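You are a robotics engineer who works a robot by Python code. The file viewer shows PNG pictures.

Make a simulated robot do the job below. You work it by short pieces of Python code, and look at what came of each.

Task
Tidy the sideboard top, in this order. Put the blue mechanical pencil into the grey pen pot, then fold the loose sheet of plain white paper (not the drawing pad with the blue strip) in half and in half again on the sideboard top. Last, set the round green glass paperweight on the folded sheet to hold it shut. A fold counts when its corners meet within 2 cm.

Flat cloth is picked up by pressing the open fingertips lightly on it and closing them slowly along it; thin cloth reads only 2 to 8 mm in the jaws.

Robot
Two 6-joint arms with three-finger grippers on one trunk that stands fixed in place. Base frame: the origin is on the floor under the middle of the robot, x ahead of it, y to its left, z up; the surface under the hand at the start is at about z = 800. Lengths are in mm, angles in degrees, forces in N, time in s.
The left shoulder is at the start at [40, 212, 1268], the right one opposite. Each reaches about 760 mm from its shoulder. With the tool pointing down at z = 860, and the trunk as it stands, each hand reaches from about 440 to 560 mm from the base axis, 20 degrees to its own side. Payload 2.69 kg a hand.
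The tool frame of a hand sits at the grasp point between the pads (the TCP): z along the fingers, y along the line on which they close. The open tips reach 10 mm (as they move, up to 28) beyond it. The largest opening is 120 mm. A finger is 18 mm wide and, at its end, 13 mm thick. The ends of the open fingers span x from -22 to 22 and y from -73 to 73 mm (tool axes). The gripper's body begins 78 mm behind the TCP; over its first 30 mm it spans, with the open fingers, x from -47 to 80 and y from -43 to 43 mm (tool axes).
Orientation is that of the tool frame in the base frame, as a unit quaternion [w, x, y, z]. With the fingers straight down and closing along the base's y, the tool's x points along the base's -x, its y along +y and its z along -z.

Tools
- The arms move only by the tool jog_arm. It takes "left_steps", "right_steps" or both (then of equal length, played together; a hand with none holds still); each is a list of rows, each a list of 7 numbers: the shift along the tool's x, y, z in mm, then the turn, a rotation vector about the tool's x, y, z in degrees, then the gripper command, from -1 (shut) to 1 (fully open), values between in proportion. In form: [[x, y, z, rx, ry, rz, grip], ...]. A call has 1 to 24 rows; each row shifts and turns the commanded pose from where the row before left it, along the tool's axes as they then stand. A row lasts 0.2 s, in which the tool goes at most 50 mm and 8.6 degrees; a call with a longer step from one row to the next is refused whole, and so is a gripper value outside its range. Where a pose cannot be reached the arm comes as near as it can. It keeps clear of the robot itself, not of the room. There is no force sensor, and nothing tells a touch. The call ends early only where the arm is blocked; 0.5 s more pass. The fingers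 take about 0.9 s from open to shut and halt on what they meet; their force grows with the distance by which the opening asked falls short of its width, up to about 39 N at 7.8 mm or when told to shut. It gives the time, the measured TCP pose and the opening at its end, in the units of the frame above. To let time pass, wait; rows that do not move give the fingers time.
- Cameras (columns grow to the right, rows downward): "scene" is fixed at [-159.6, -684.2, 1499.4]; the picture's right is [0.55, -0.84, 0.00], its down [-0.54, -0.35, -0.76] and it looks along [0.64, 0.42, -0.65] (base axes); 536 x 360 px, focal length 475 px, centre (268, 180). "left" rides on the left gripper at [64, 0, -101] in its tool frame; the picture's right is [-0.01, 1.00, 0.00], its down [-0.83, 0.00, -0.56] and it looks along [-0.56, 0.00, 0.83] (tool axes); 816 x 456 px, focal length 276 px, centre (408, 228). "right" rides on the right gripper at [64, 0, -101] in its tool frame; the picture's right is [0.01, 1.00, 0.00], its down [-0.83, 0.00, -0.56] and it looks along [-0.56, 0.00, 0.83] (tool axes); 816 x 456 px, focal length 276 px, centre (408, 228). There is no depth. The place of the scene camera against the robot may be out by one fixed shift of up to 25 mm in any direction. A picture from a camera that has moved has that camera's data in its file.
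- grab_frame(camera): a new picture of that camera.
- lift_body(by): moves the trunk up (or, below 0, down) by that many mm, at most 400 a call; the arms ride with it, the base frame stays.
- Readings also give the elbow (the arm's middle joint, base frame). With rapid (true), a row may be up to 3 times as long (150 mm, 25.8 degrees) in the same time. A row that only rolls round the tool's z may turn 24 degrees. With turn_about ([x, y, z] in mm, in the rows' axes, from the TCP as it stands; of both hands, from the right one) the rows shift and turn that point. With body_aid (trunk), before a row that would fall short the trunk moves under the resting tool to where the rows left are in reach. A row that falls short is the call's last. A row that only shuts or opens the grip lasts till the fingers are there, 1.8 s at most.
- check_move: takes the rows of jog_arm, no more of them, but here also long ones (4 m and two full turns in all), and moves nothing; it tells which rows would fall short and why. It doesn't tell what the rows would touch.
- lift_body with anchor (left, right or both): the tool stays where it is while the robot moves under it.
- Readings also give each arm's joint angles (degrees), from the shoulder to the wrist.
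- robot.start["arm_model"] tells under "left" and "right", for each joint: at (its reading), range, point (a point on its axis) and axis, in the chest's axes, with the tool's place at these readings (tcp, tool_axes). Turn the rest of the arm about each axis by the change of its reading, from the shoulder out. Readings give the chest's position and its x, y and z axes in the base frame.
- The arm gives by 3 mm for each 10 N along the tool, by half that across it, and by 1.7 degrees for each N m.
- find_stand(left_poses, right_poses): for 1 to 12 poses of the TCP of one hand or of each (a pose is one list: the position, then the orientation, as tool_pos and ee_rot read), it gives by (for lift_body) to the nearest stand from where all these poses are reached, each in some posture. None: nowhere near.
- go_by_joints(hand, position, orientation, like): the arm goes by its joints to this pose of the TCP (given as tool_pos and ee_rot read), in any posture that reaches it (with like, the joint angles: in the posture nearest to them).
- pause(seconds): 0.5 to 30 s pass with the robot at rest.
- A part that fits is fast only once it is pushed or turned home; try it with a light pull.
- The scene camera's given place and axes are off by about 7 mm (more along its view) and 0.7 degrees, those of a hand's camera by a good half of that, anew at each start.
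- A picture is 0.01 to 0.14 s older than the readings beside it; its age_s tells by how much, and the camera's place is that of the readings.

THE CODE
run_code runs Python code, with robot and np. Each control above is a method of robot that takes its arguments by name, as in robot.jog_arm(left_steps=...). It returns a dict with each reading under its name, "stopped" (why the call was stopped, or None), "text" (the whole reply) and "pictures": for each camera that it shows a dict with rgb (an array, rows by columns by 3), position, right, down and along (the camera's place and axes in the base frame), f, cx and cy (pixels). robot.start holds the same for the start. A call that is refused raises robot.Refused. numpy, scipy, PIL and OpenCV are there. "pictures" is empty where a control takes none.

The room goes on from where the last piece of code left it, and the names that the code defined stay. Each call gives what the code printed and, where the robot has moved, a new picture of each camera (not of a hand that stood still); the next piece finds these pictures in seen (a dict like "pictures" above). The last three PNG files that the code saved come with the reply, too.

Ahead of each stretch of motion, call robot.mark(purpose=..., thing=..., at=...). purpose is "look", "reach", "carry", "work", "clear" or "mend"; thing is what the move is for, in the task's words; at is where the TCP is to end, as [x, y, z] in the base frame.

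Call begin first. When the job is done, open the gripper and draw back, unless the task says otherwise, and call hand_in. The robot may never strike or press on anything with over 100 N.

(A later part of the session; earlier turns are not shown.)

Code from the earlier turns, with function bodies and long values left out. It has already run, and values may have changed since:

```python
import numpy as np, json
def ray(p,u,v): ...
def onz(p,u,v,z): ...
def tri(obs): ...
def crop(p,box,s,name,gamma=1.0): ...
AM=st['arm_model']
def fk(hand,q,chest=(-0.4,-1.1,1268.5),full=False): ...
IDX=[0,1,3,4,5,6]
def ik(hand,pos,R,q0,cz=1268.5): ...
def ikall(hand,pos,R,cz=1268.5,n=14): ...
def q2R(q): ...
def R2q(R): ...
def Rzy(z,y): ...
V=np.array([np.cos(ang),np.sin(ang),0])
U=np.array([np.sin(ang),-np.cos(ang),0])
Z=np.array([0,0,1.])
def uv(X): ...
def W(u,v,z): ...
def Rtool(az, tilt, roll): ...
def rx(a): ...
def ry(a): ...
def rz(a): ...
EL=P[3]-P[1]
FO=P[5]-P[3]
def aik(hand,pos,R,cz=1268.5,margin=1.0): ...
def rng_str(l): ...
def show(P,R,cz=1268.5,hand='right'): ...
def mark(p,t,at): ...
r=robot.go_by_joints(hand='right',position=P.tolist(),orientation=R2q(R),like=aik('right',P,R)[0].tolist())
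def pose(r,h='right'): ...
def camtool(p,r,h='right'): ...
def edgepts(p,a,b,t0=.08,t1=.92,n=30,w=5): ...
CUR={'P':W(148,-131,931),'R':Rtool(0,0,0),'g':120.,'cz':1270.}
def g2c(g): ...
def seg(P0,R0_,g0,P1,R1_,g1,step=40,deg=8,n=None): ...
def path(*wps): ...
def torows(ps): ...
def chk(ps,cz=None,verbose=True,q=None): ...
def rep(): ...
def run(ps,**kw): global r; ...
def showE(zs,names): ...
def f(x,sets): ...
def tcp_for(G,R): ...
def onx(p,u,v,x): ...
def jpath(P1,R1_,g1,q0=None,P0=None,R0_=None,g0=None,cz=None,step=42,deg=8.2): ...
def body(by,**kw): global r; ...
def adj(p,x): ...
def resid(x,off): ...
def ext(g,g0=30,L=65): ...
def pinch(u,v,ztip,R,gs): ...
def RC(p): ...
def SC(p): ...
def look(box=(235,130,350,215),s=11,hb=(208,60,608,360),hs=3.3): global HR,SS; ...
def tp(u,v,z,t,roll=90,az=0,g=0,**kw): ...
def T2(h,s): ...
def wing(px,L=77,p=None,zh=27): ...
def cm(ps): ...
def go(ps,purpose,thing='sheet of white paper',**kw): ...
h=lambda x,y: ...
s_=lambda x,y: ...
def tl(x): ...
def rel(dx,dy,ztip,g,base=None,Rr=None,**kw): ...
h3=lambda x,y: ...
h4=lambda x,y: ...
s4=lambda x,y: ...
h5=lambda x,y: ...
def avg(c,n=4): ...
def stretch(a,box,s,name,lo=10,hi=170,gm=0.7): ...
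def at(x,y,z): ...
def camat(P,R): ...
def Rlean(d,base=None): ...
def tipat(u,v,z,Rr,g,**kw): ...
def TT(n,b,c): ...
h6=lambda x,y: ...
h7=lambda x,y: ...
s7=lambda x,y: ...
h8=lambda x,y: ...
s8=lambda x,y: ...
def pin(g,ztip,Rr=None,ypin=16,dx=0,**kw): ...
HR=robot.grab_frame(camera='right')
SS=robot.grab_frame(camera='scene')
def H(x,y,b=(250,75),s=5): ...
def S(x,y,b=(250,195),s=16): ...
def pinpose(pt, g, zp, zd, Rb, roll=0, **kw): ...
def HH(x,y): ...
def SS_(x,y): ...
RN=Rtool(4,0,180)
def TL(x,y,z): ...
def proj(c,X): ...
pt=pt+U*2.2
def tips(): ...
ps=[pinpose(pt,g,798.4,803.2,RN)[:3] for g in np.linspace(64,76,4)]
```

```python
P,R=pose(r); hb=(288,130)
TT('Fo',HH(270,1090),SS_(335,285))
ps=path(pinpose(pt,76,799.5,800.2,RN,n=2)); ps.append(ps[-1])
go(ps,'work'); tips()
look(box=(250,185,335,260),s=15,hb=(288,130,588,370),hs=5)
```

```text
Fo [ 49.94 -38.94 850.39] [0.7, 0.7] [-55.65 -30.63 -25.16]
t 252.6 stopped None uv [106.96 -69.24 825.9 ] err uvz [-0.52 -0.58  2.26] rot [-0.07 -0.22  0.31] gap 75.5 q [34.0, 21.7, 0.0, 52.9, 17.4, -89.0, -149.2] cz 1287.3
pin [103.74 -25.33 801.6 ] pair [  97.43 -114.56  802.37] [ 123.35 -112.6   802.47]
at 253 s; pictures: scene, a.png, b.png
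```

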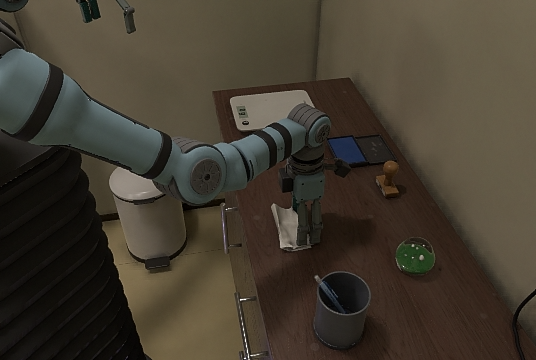

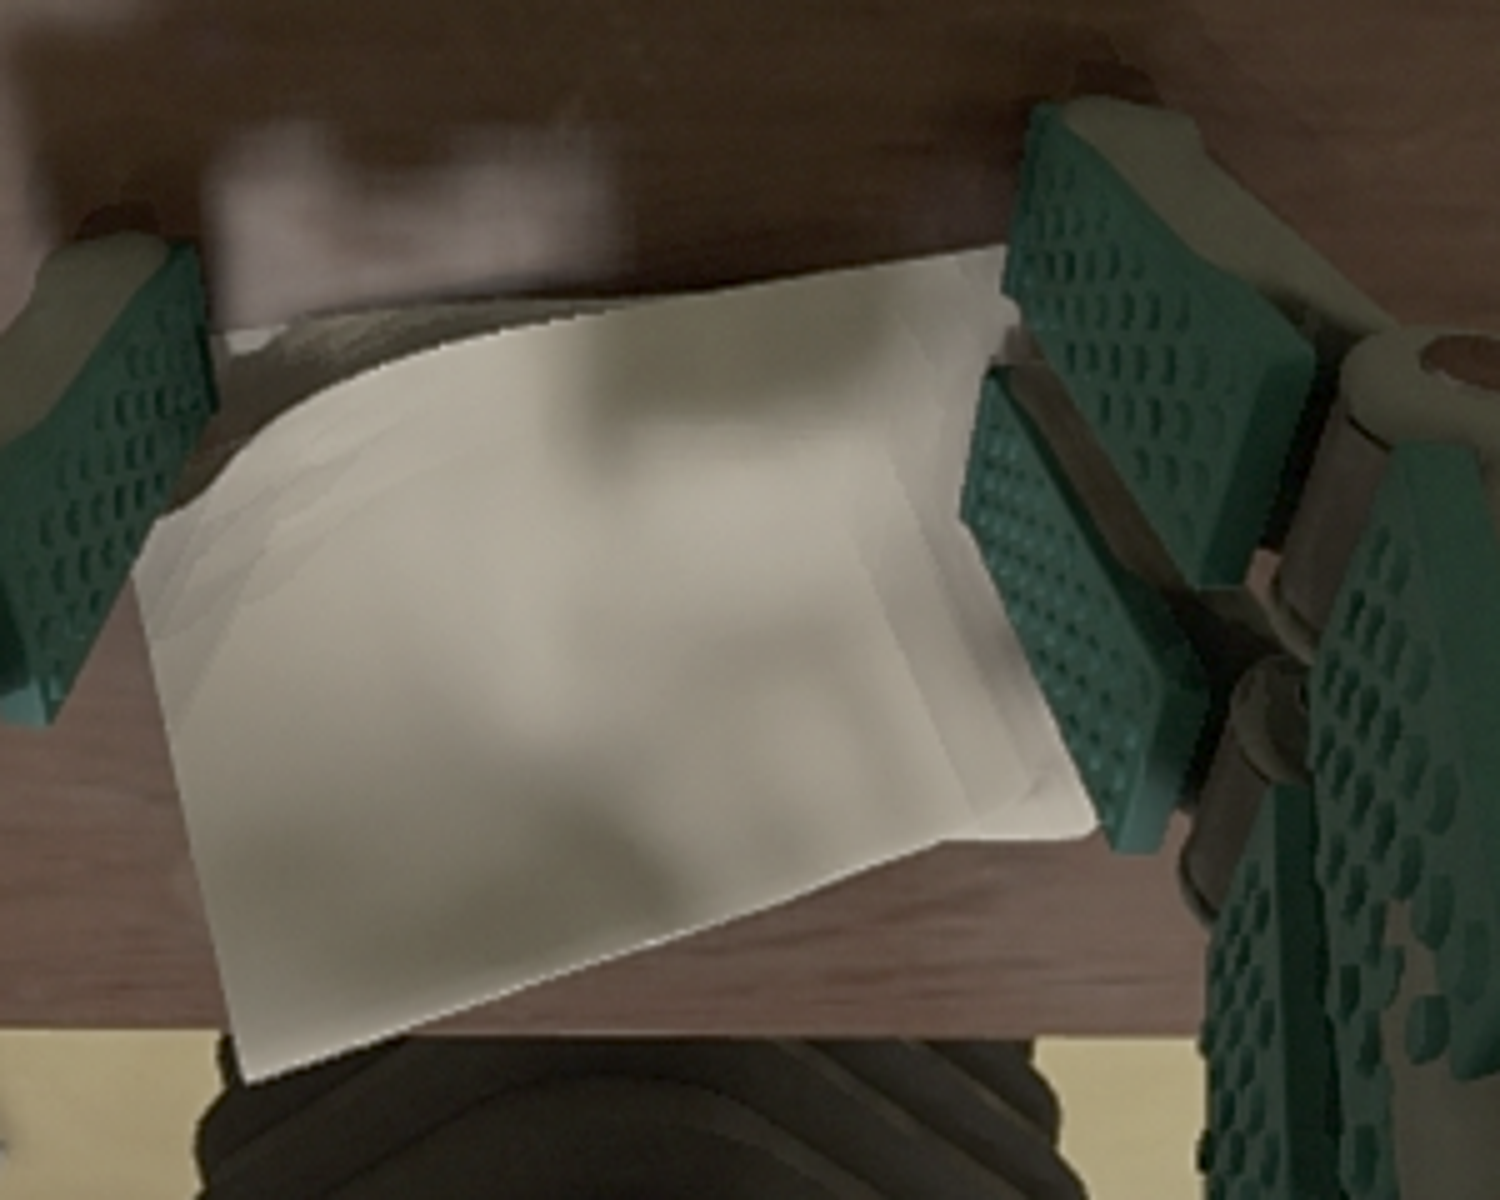

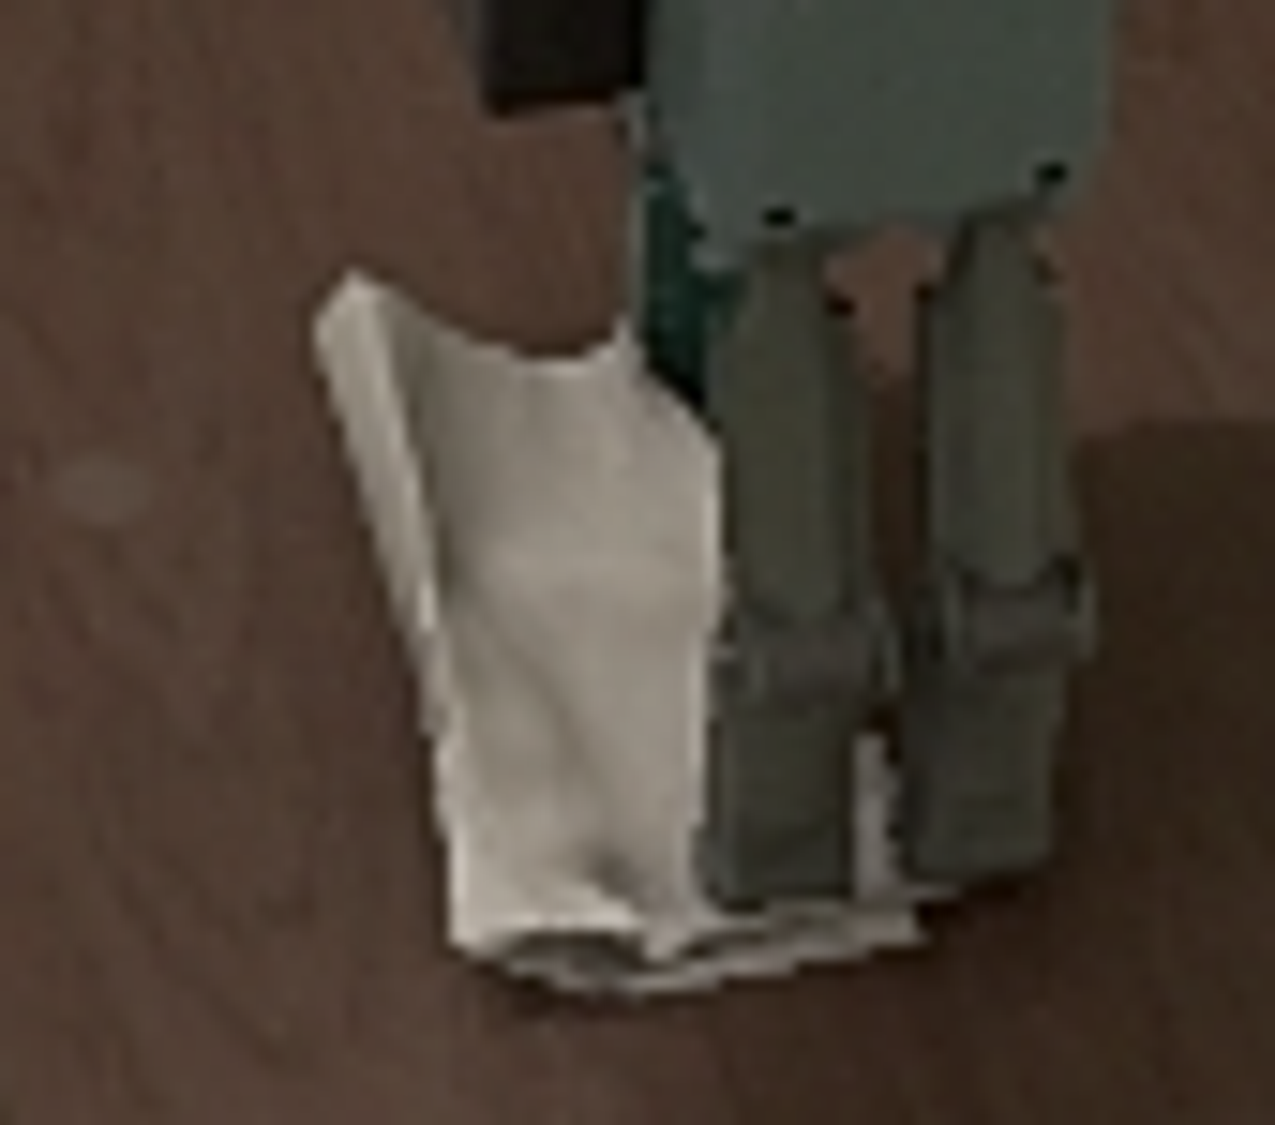

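```python
P0=CUR['P'].copy()
ps=path((P0+Z*8,RN,76,dict(n=1)),(P0+Z*48+U*4,RN,100,dict(n=2)))
go(ps,'clear'); tips()
look(box=(250,185,335,260),s=15,hb=(288,100,588,340),hs=5)
```

```text
t 253.7 stopped None uv [111.4  -71.49 870.9 ] err uvz [-0.08 -2.83 -0.74] rot [ 0.15 -0.05  0.21] gap 100.0 q [33.7, 24.3, 0.0, 63.2, 20.4, -98.7, -147.1] cz 1287.9
pin [107.27 -15.09 853.27] pair [ 102.59 -128.74  852.97] [ 128.52 -126.84  853.  ]
at 254 s; pictures: scene, right, a.png, b.png
```

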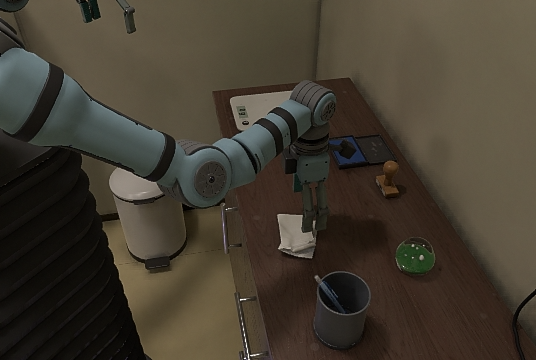

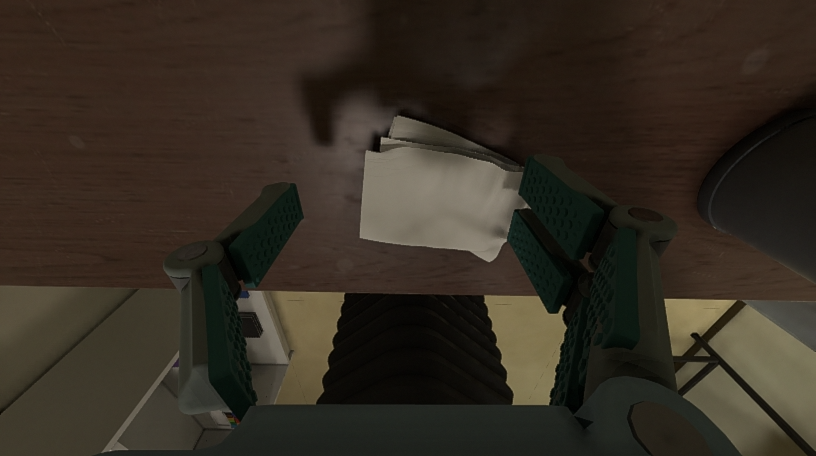

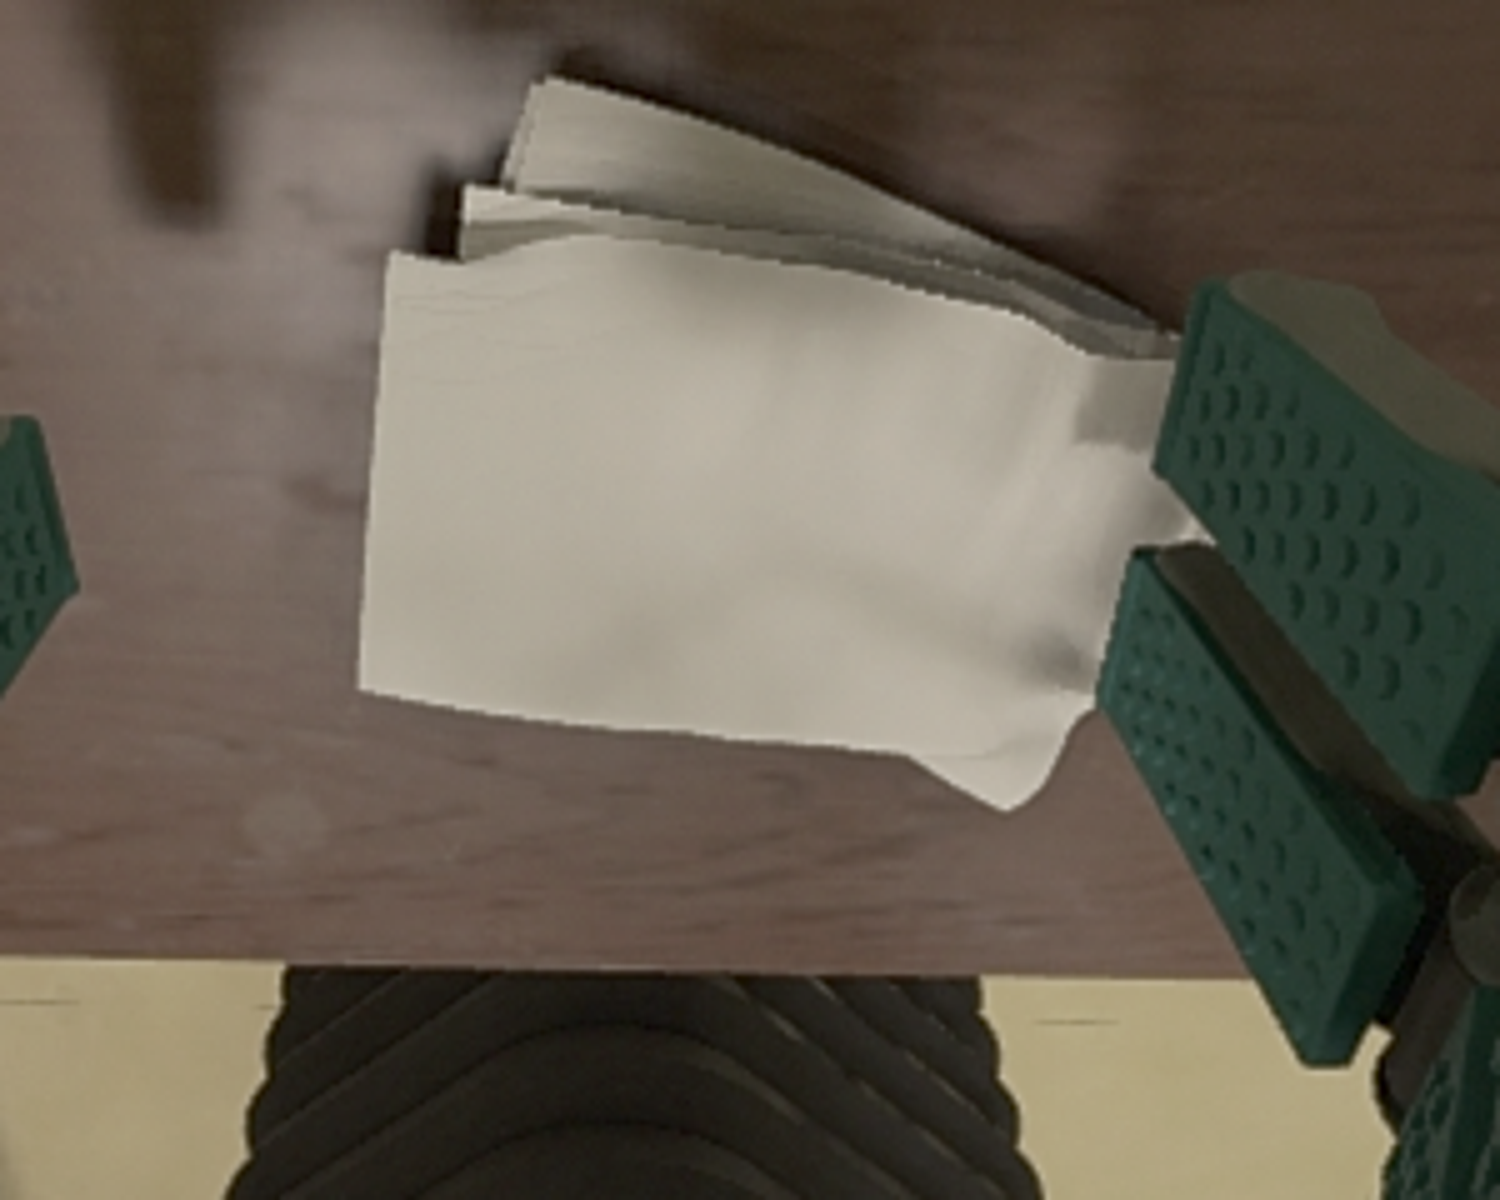

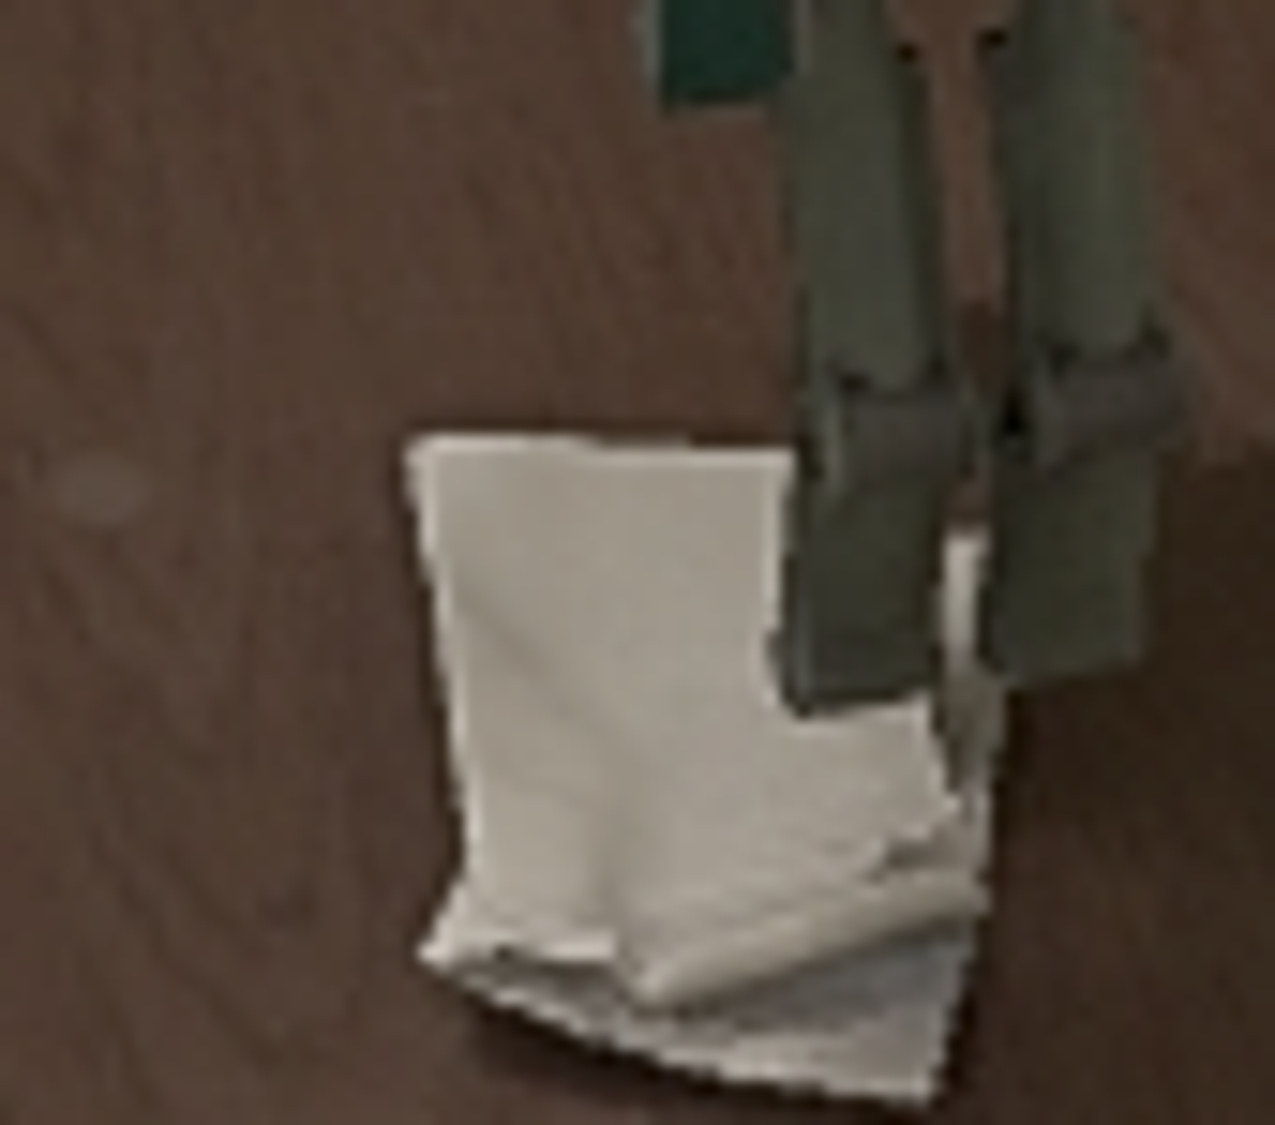

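```python
P,R=pose(r); hb=(288,100)
TT('Fo',HH(358,690),SS_(410,440))
TT('Fc',HH(1008,812),SS_(420,960))
TT('Bo',HH(550,75),SS_(985,535))
TT('kink',HH(905,755),SS_(470,880))
for z in (805,810,815,820,830,840):
    print(z,'Bo',uv(onz(RC(HR),*HH(548,76),z))[:2],'L3',uv(onz(RC(HR),*HH(465,185),z))[:2],'L4',uv(onz(RC(HR),*HH(388,252),z))[:2],'Bc',uv(onz(SC(SS),*SS_(935,1105),z))[:2],'Tc',uv(onz(SC(SS),*SS_(988,905),z))[:2])
b=avg('scene',8); stretch(b,(270,205,330,265),20,'b.png',lo=10,hi=170,gm=0.8)
```

```text
Fo [ 61.5  -40.66 819.96] [2.3, 2.3] [-47.56 -34.27  50.97]
Fc [  47.12 -133.32  821.43] [2.4, 2.4] [-68.69  57.08  49.24]
Bo [138.78 -62.5  812.11] [3.7, 3.7] [27.9  -6.8  58.84]
kink [  55.45 -117.93  818.84] [1.4, 1.4] [-59.26  42.35  51.88]
805 Bo [140.57 -63.86] L3 [127.69 -54.61] L4 [118.99 -45.36] Bc [ 108.29 -150.75] Tc [ 122.67 -119.07]
810 Bo [141.58 -63.97] L3 [129.09 -54.99] L4 [120.65 -46.02] Bc [ 107.02 -154.82] Tc [ 121.3  -123.38]
815 Bo [142.59 -64.08] L3 [130.49 -55.38] L4 [122.31 -46.69] Bc [ 105.75 -158.9 ] Tc [ 119.92 -127.68]
820 Bo [143.6  -64.18] L3 [131.89 -55.77] L4 [123.97 -47.35] Bc [ 104.47 -162.98] Tc [ 118.55 -131.99]
830 Bo [145.62 -64.4 ] L3 [134.69 -56.54] L4 [127.3  -48.68] Bc [ 101.93 -171.13] Tc [ 115.8 -140.6]
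840 Bo [147.65 -64.62] L3 [137.48 -57.32] L4 [130.62 -50.02] Bc [  99.39 -179.29] Tc [ 113.04 -149.21]
at 254 s; pictures: b.png
```

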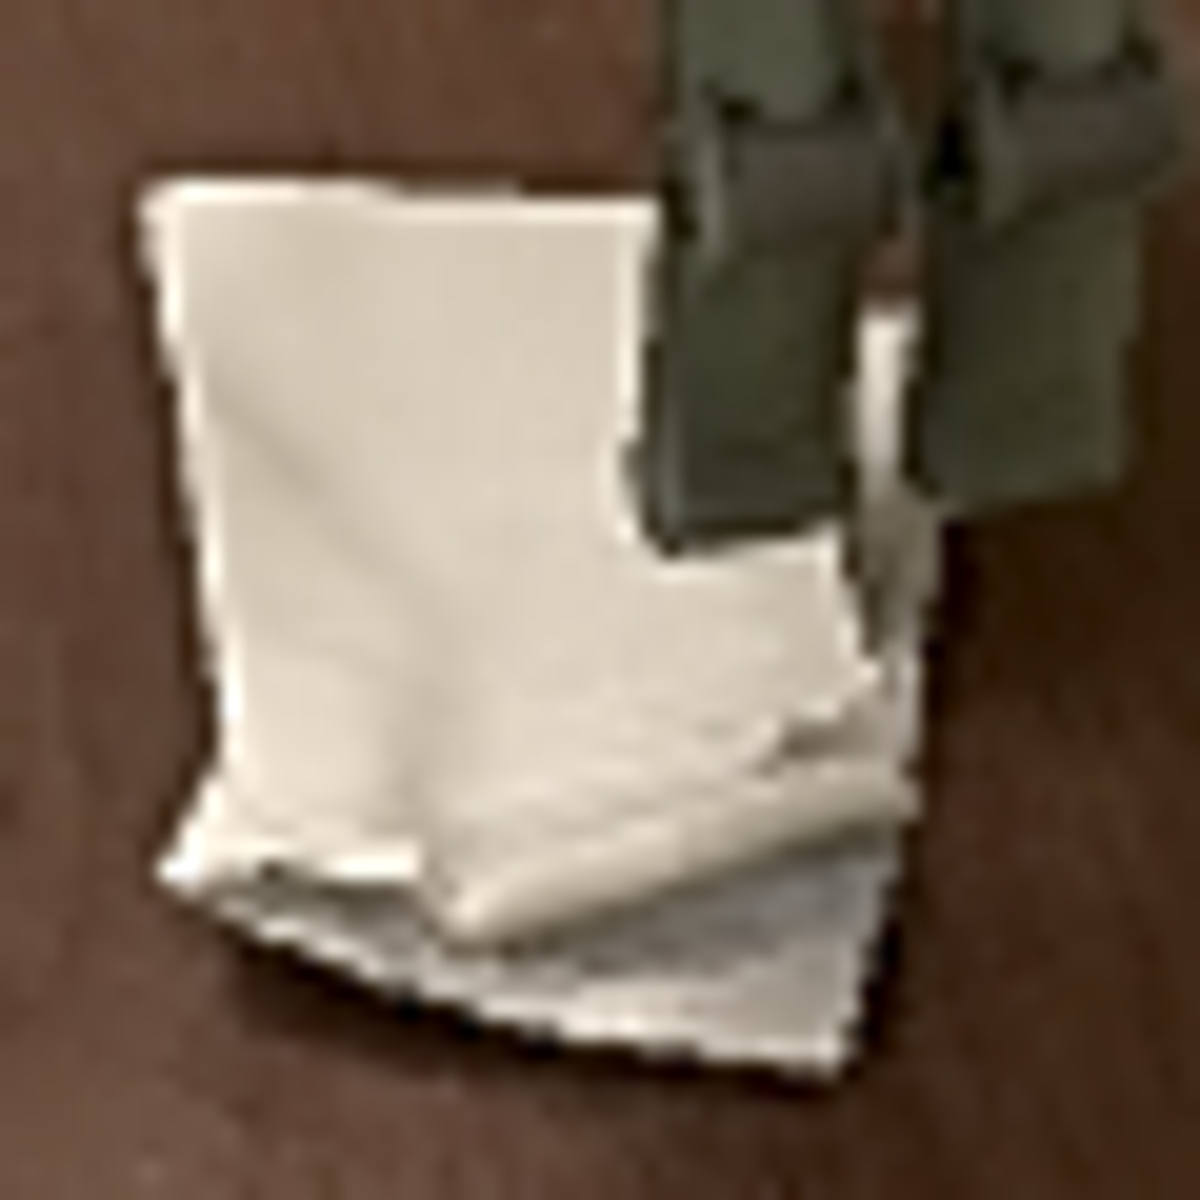

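```python
b=avg('scene',10); stretch(b,(385,228,445,284),20,'b.png',lo=10,hi=130,gm=0.8)
print(AM['right']['range'])
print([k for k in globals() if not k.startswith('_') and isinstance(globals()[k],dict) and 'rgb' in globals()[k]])
```

```text
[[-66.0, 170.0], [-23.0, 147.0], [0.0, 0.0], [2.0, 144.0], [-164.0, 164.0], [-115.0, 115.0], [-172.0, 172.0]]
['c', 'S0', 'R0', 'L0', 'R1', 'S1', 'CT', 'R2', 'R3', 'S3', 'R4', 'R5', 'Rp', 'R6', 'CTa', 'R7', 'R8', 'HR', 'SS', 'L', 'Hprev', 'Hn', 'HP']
at 254 s; pictures: b.png
```

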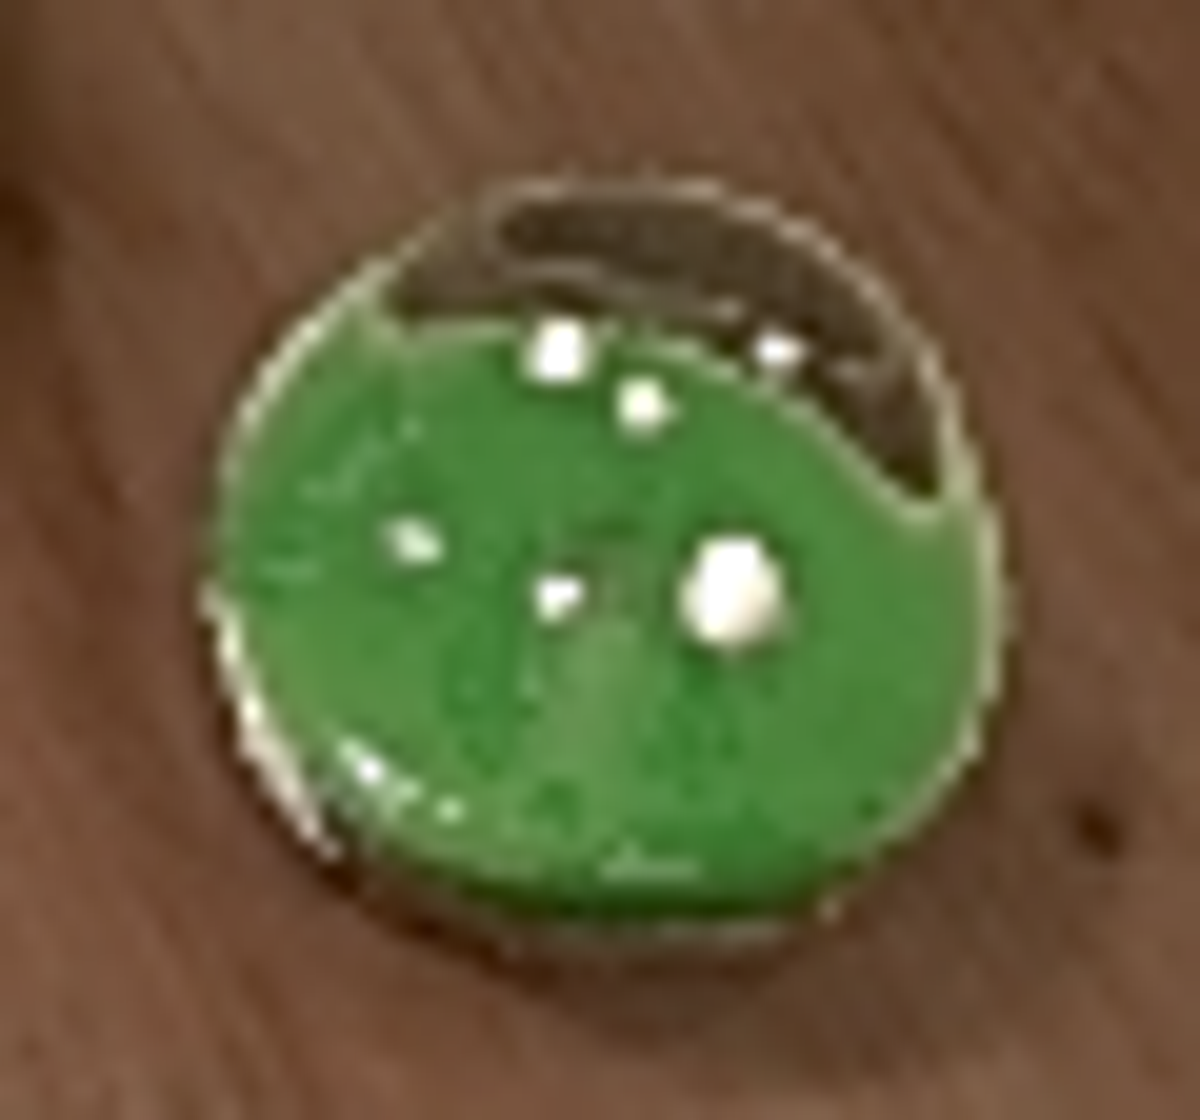

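```python
from scipy.optimize import least_squares
Sp=[(600,180),(720,190),(850,265),(935,365),(990,520),(1000,620),(965,760),(880,850),(820,915),(640,952),(480,925),(330,850),(250,730),(212,600),(235,460),(300,350),(400,255),(490,195)]
Sp=[(385+x/20-.5,228+y/20-.5) for x,y in Sp]
Pold=np.array([435.4,-360.4,828.8]);Rold=q2R([-0.004,0.146,0.989,-0.009])
Hold=RC(camat(Pold,Rold))
Hp=[(150,596),(220,607),(270,635),(288,680),(275,725),(240,765),(190,805),(130,832),(60,840),(80,610),(20,642)]
Hp=[(x/2-.5,y/2-.5) for x,y in Hp]
rs=[ray(SC(SS),*p) for p in Sp]+[ray(Hold,*p) for p in Hp]
def res(x,ell=False):
    c=x[:3];o=[]
    s=np.array([1,1,x[3]/x[4]]) if ell else np.ones(3)
    for a,d in rs:
        dd=d*s;dd=dd/np.linalg.norm(dd);o.append(np.linalg.norm(np.cross((c-a)*s,dd))-x[3])
    return np.array(o)
f=least_squares(res,[466,-599,830,32]);print(uv(f.x[:3]),f.x,np.round(f.fun,1))
f=least_squares(res,[466,-599,830,32,30],args=(True,));print(uv(f.x[:3]),f.x,np.round(f.fun,1))
```

```text
[ 289.12 -195.64  828.66] [ 472.16 -602.15  828.66   35.  ] [ 1.8  2.8  2.1  1.1 -0.3 -0.2 -0.3 -1.7 -0.5 -1.9 -2.  -0.4 -0.9 -0.6 -1.3 -1.7 -0.8  1.4  2.9  1.2  1.2  0.7 -0.2 -1.8 -1.3 -1.1 -2.2  2.7  1.1]
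[ 289.02 -195.91  828.89] [ 471.89 -602.25  828.89   34.33   36.76] [ 1.4  2.2  1.6  0.9  0.1  0.3  0.3 -1.3 -0.3 -2.1 -2.4 -0.6 -0.6 -0.1 -0.6 -1.1 -0.6  1.2  2.3  0.1  0.4  0.8  0.6 -0.9 -0.9 -1.5 -3.4  2.8  1.5]
at 254 s; pictures: none, as the robot has not moved
```

```python
print(np.linalg.norm(EL)+np.linalg.norm(FO))
Cw=np.array([472,-602,828.])
for t in (28,32,35,40):
  for az in (-10,0,8):
    Rg=Rtool(az,t,180)
    a=aik('right',Cw-Rg[:,2]*12,Rg,1288); b_=aik('right',W(95,-100,832)-Rg[:,2]*12,Rg,1288)
    print(t,az,[np.round(q[IDX]).astype(int).tolist() for q in a],[np.round(q[IDX]).astype(int).tolist() for q in b_])
print(r['right_joint angles'])
```

```text
535.0188626661704
28 -10 [] [[10, 16, 92, -7, -86, -123]]
28 0 [] [[7, 19, 94, -2, -83, -131]]
28 8 [] [[5, 22, 96, 4, -79, -138]]
32 -10 [[43, 33, 21, 5, -43, -143]] [[8, 14, 93, -13, -84, -122]]
32 0 [[37, 35, 29, 16, -44, -157]] [[5, 18, 96, -7, -79, -130]]
32 8 [[35, 37, 30, 25, -43, -170], [35, 37, 30, -155, 43, 10]] [[2, 21, 98, -1, -76, -136]]
35 -10 [[38, 32, 30, 3, -45, -139]] [[7, 13, 93, -17, -81, -122]]
35 0 [[32, 35, 36, 14, -43, -152]] [[3, 16, 97, -10, -77, -129]]
35 8 [[31, 37, 36, 24, -41, -165], [31, 37, 36, -156, 41, 15]] [[1, 19, 98, -4, -73, -135]]
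40 -10 [[32, 32, 37, -2, -44, -132]] [[5, 10, 93, -24, -77, -120], [5, 10, 93, 156, 77, 60]]
40 0 [[27, 35, 42, 9, -41, -145]] [[1, 14, 97, -17, -72, -127], [1, 14, 97, 163, 72, 53]]
40 8 [[25, 37, 43, 21, -37, -159], [25, 37, 43, -159, 37, 21]] [[-2, 17, 99, -11, -68, -133]]
[33.7, 24.3, 0.0, 63.2, 20.4, -98.7, -147.1]
at 254 s; pictures: none, as the robot has not moved
```

```python
RG=Rtool(0,35,180)
pre=Cw-RG[:,2]*75
ps=path((pre,RG,104,dict(n=6)))
print(chk(ps))
go(ps,'reach',thing='round green glass paperweight')
look(box=(330,170,470,290),s=9,hb=(208,60,608,360),hs=3.6)
```

```text
0 [133.88 -89.83 874.61] [  31   27   67   20  -95 -146] 4
1 [ 156.28 -110.99  877.57] [  28   30   70   20  -91 -145] 5
2 [ 178.68 -132.16  880.54] [  24   33   72   20  -85 -144] 6
3 [ 201.08 -153.33  883.51] [  21   36   73   20  -79 -143] 6
4 [ 223.49 -174.49  886.47] [  19   39   72   19  -72 -142] 7
5 [ 245.89 -195.66  889.44] [  16   41   71   18  -64 -140] 8
True
t 255.4 stopped None uv [ 247.21 -197.28  889.8 ] err uvz [ 1.33 -1.62  0.36] rot [0.27 0.39 0.38] gap 103.9 q [16.7, 41.8, 0.0, 69.8, 18.9, -63.2, -140.8] cz 1287.9
at 255 s; pictures: scene, right, a.png, b.png
```

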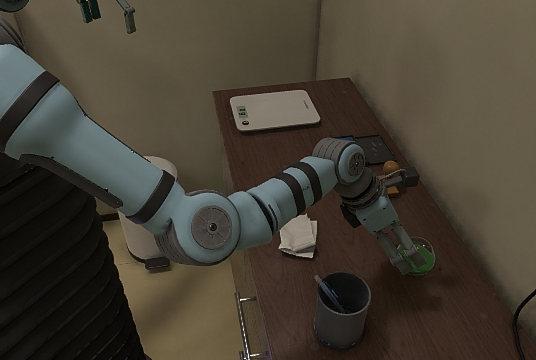

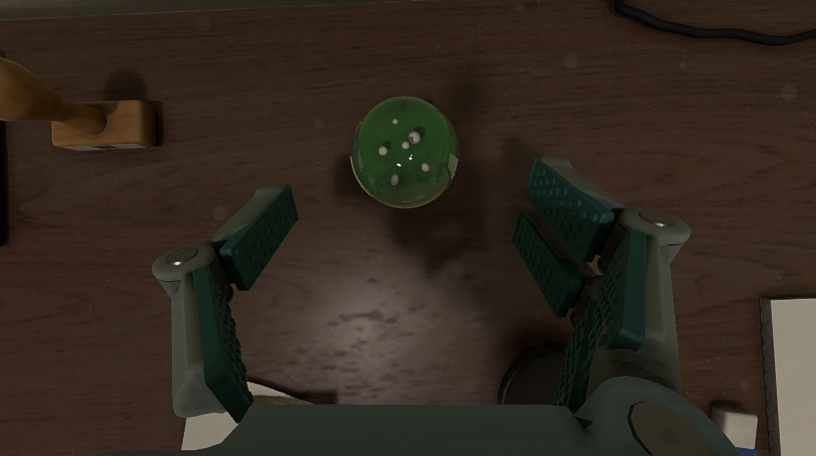

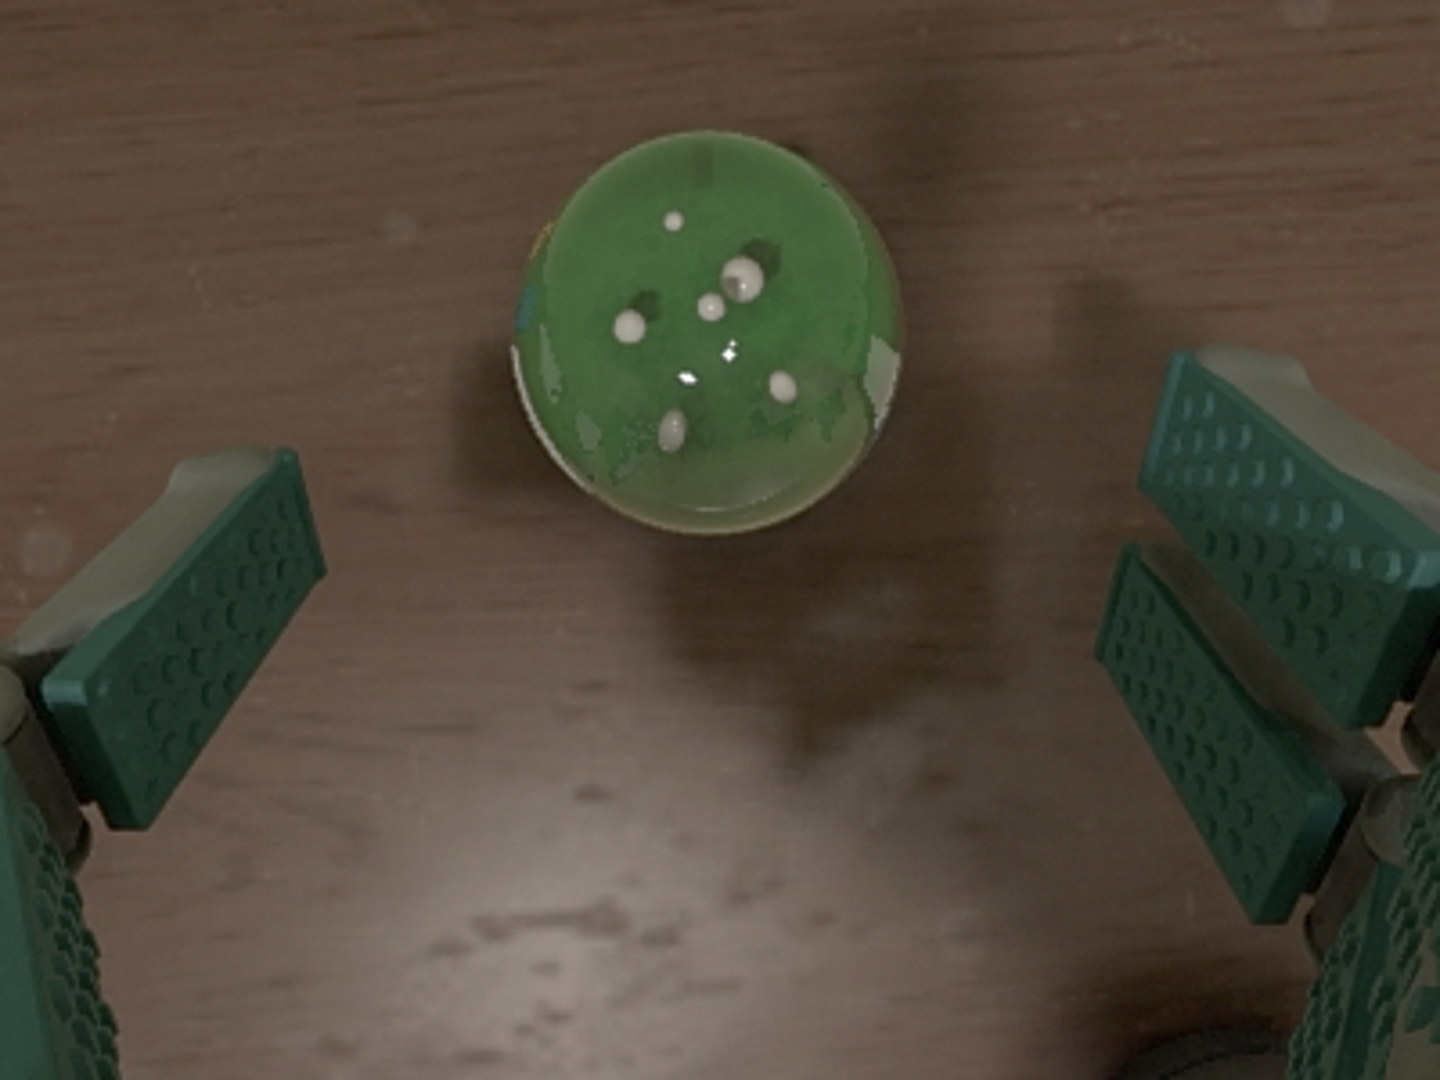

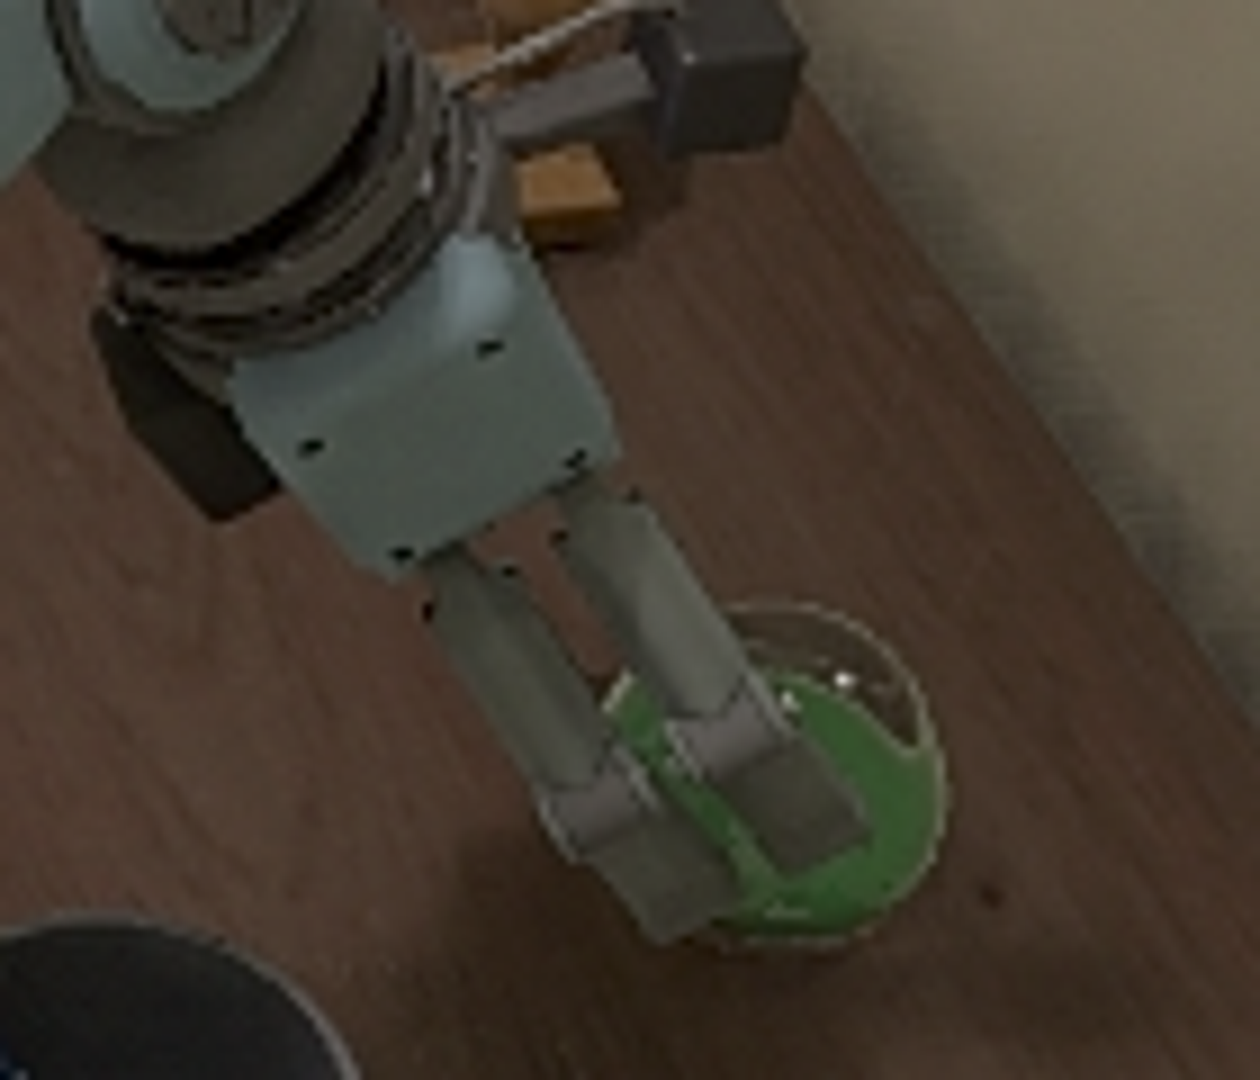

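```python
P,R=pose(r)
Hq=[(706,130),(800,155),(870,220),(903,330),(885,420),(820,497),(708,535),(600,500),(535,425),(511,335),(540,230),(610,160)]
Hq=[(208+x/3.6-.5,60+y/3.6-.5) for x,y in Hq]
rs=[ray(SC(SS),*p) for p in Sp]+[ray(Hold,*p) for p in Hp]+[ray(RC(HR),*p) for p in Hq]
f=least_squares(res,[466,-599,830,32]);print(uv(f.x[:3]),f.x,np.round(f.fun,1))
# egg-like body: separate upper and lower semi-axes, cut by the table
def res2(x):
    c=x[:3];o=[]
    th=np.linspace(-np.pi/2,np.pi/2,241)
    rr=x[3]*np.cos(th); zz=np.where(th>0,x[4],x[5])*np.sin(th)+c[2]; m=zz>=800.5; rr,zz=rr[m],zz[m]
    for a,d in rs:
        t=(zz-a[2])/d[2]; q=a[None,:2]+t[:,None]*d[None,:2]-c[:2]
        o.append((np.linalg.norm(q,axis=1)-rr).min()*abs(d[2])**0.5)
    return np.array(o)
f2=least_squares(res2,[472,-602,826,35,35,35],diff_step=1e-3,x_scale=1);print(uv(f2.x[:3]),f2.x,np.round(f2.fun,1))
print(R.T@(f.x[:3]-P))
b=avg('scene',10); stretch(b,(270,205,330,265),20,'b.png',lo=10,hi=170,gm=0.8)
```

```text
[ 290.39 -195.68  828.25] [ 472.98 -603.11  828.25   34.9 ] [ 2.1  2.8  1.7  0.4 -1.2 -1.2 -1.2 -2.5 -1.  -1.9 -1.6  0.4  0.2  0.6 -0.1 -0.6 -0.   1.9  3.4  1.6  1.3  0.7 -0.4 -2.  -1.4 -1.1 -2.1  3.3  1.8  1.5  1.4
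  1.1  0.2 -0.5 -1.8 -2.2 -2.3 -1.6 -0.5  0.2  0.7]
[ 290.02 -195.69  835.14] [ 472.73 -602.85  835.14   33.84   27.91   47.72] [ 1.3  2.3  1.  -0.4 -1.3 -0.6  0.6 -0.5  0.3 -2.5 -3.1  0.1  1.   1.8  0.6 -1.  -1.1  0.9  2.1  1.1  0.7  0.5  0.9 -0.5 -1.3 -1.4 -2.7  3.   1.9  0.9  0.9
  0.7  0.1 -0.1 -0.8 -1.1 -1.3 -1.3 -0.6 -0.3  0.1]
[ 0.58 -1.02 75.19]
at 255 s; pictures: b.png
```

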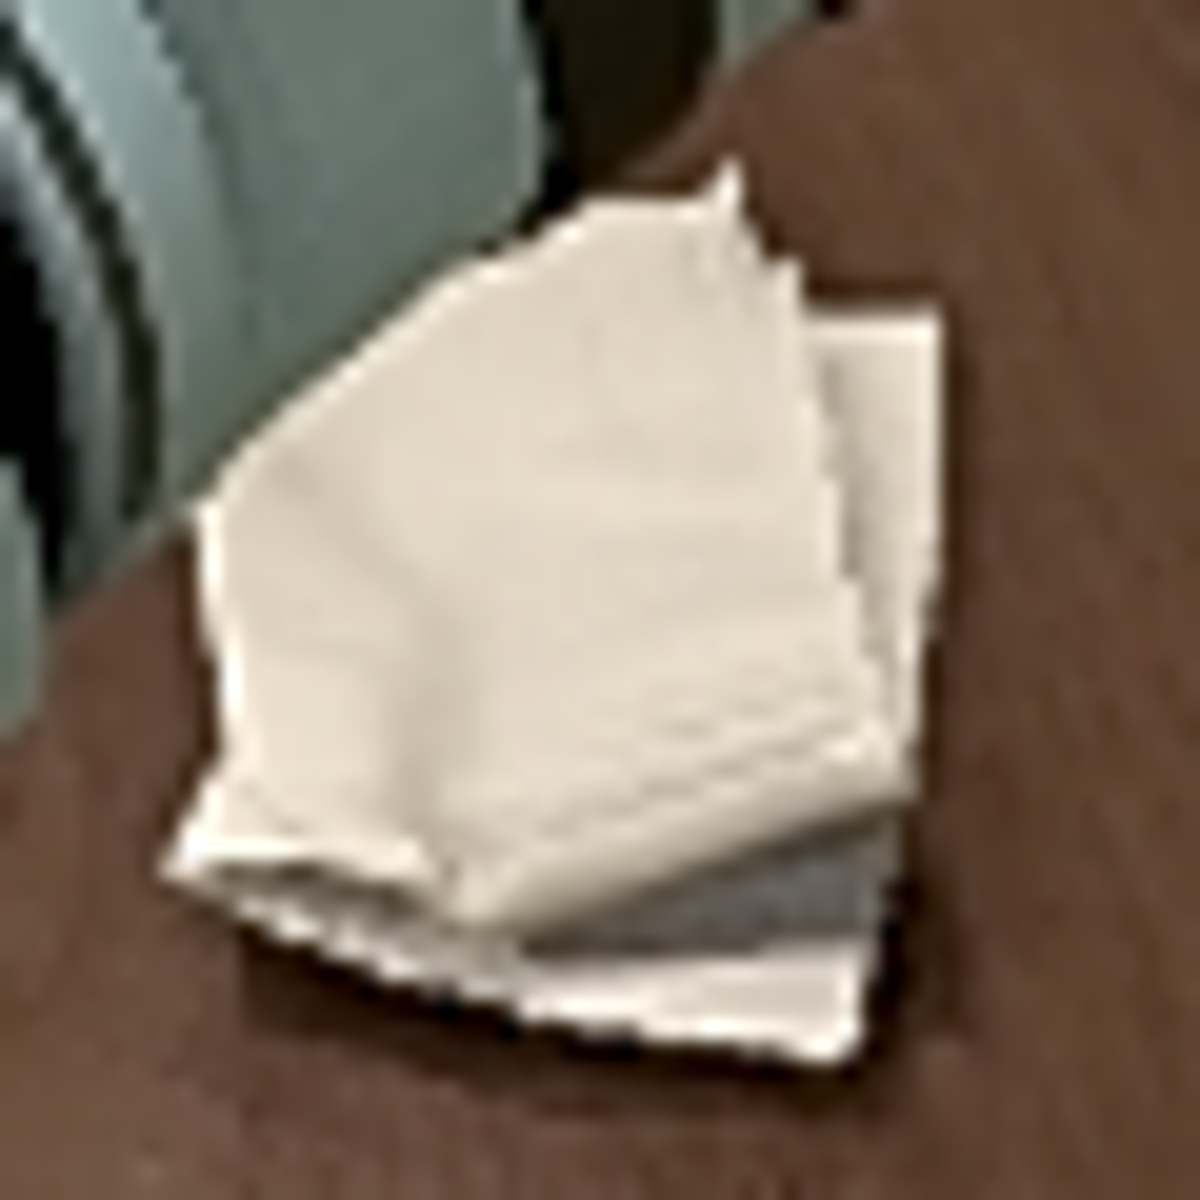

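```python
for n,p,ry_ in (('L4',(730,160),((123.97,-47.35,820),(130.62,-50.02,840))),('L3',(797,258),((129.09,-54.99,810),(134.69,-56.54,830))),('Bo',(940,308),((140.57,-63.86,805),(145.62,-64.4,830)))):
    a=W(*ry_[0]);d=W(*ry_[1])-a;d/=np.linalg.norm(d); o,e=ray(SC(SS),270+p[0]/20-.5,205+p[1]/20-.5);e=e/np.linalg.norm(e)
    t=np.linalg.lstsq(np.c_[d,-e],o-a,rcond=None)[0]; print(n,uv(a+d*t[0]),uv(o+e*t[1]))
Cw=W(290.3,-195.7,830)
G=Cw-RG[:,2]*12-(U*0.7-V*0.8)
ps=path((G-RG[:,2]*20,RG,96,dict(n=2)),(G,RG,84,dict(n=2)))
print(chk(ps))
go(ps,'reach',thing='round green glass paperweight')
look(box=(330,170,470,290),s=9,hb=(208,60,608,360),hs=3.6)
```

```text
L4 [123.74 -47.26 819.31] [119.71 -44.39 821.04]
L3 [129.79 -55.18 812.49] [125.33 -52.37 813.96]
Bo [142.24 -64.04 813.25] [138.01 -61.76 814.15]
0 [ 258.57 -195.28  872.82] [  20   39   62   16  -58 -143] 8
1 [ 271.25 -194.9   856.21] [  26   37   51   15  -52 -147] 11
2 [ 276.98 -194.9   848.02] [  29   36   44   15  -48 -150] 6
3 [ 282.72 -194.9   839.83] [  33   35   36   14  -44 -152] 8
True
t 256.6 stopped None uv [ 284.1  -195.77  839.8 ] err uvz [ 1.38 -0.87 -0.03] rot [-0.17  0.31  0.24] gap 83.6 q [33.6, 35.3, 0.0, 34.2, 14.5, -43.1, -153.6] cz 1287.9
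at 257 s; pictures: scene, right, a.png, b.png
```

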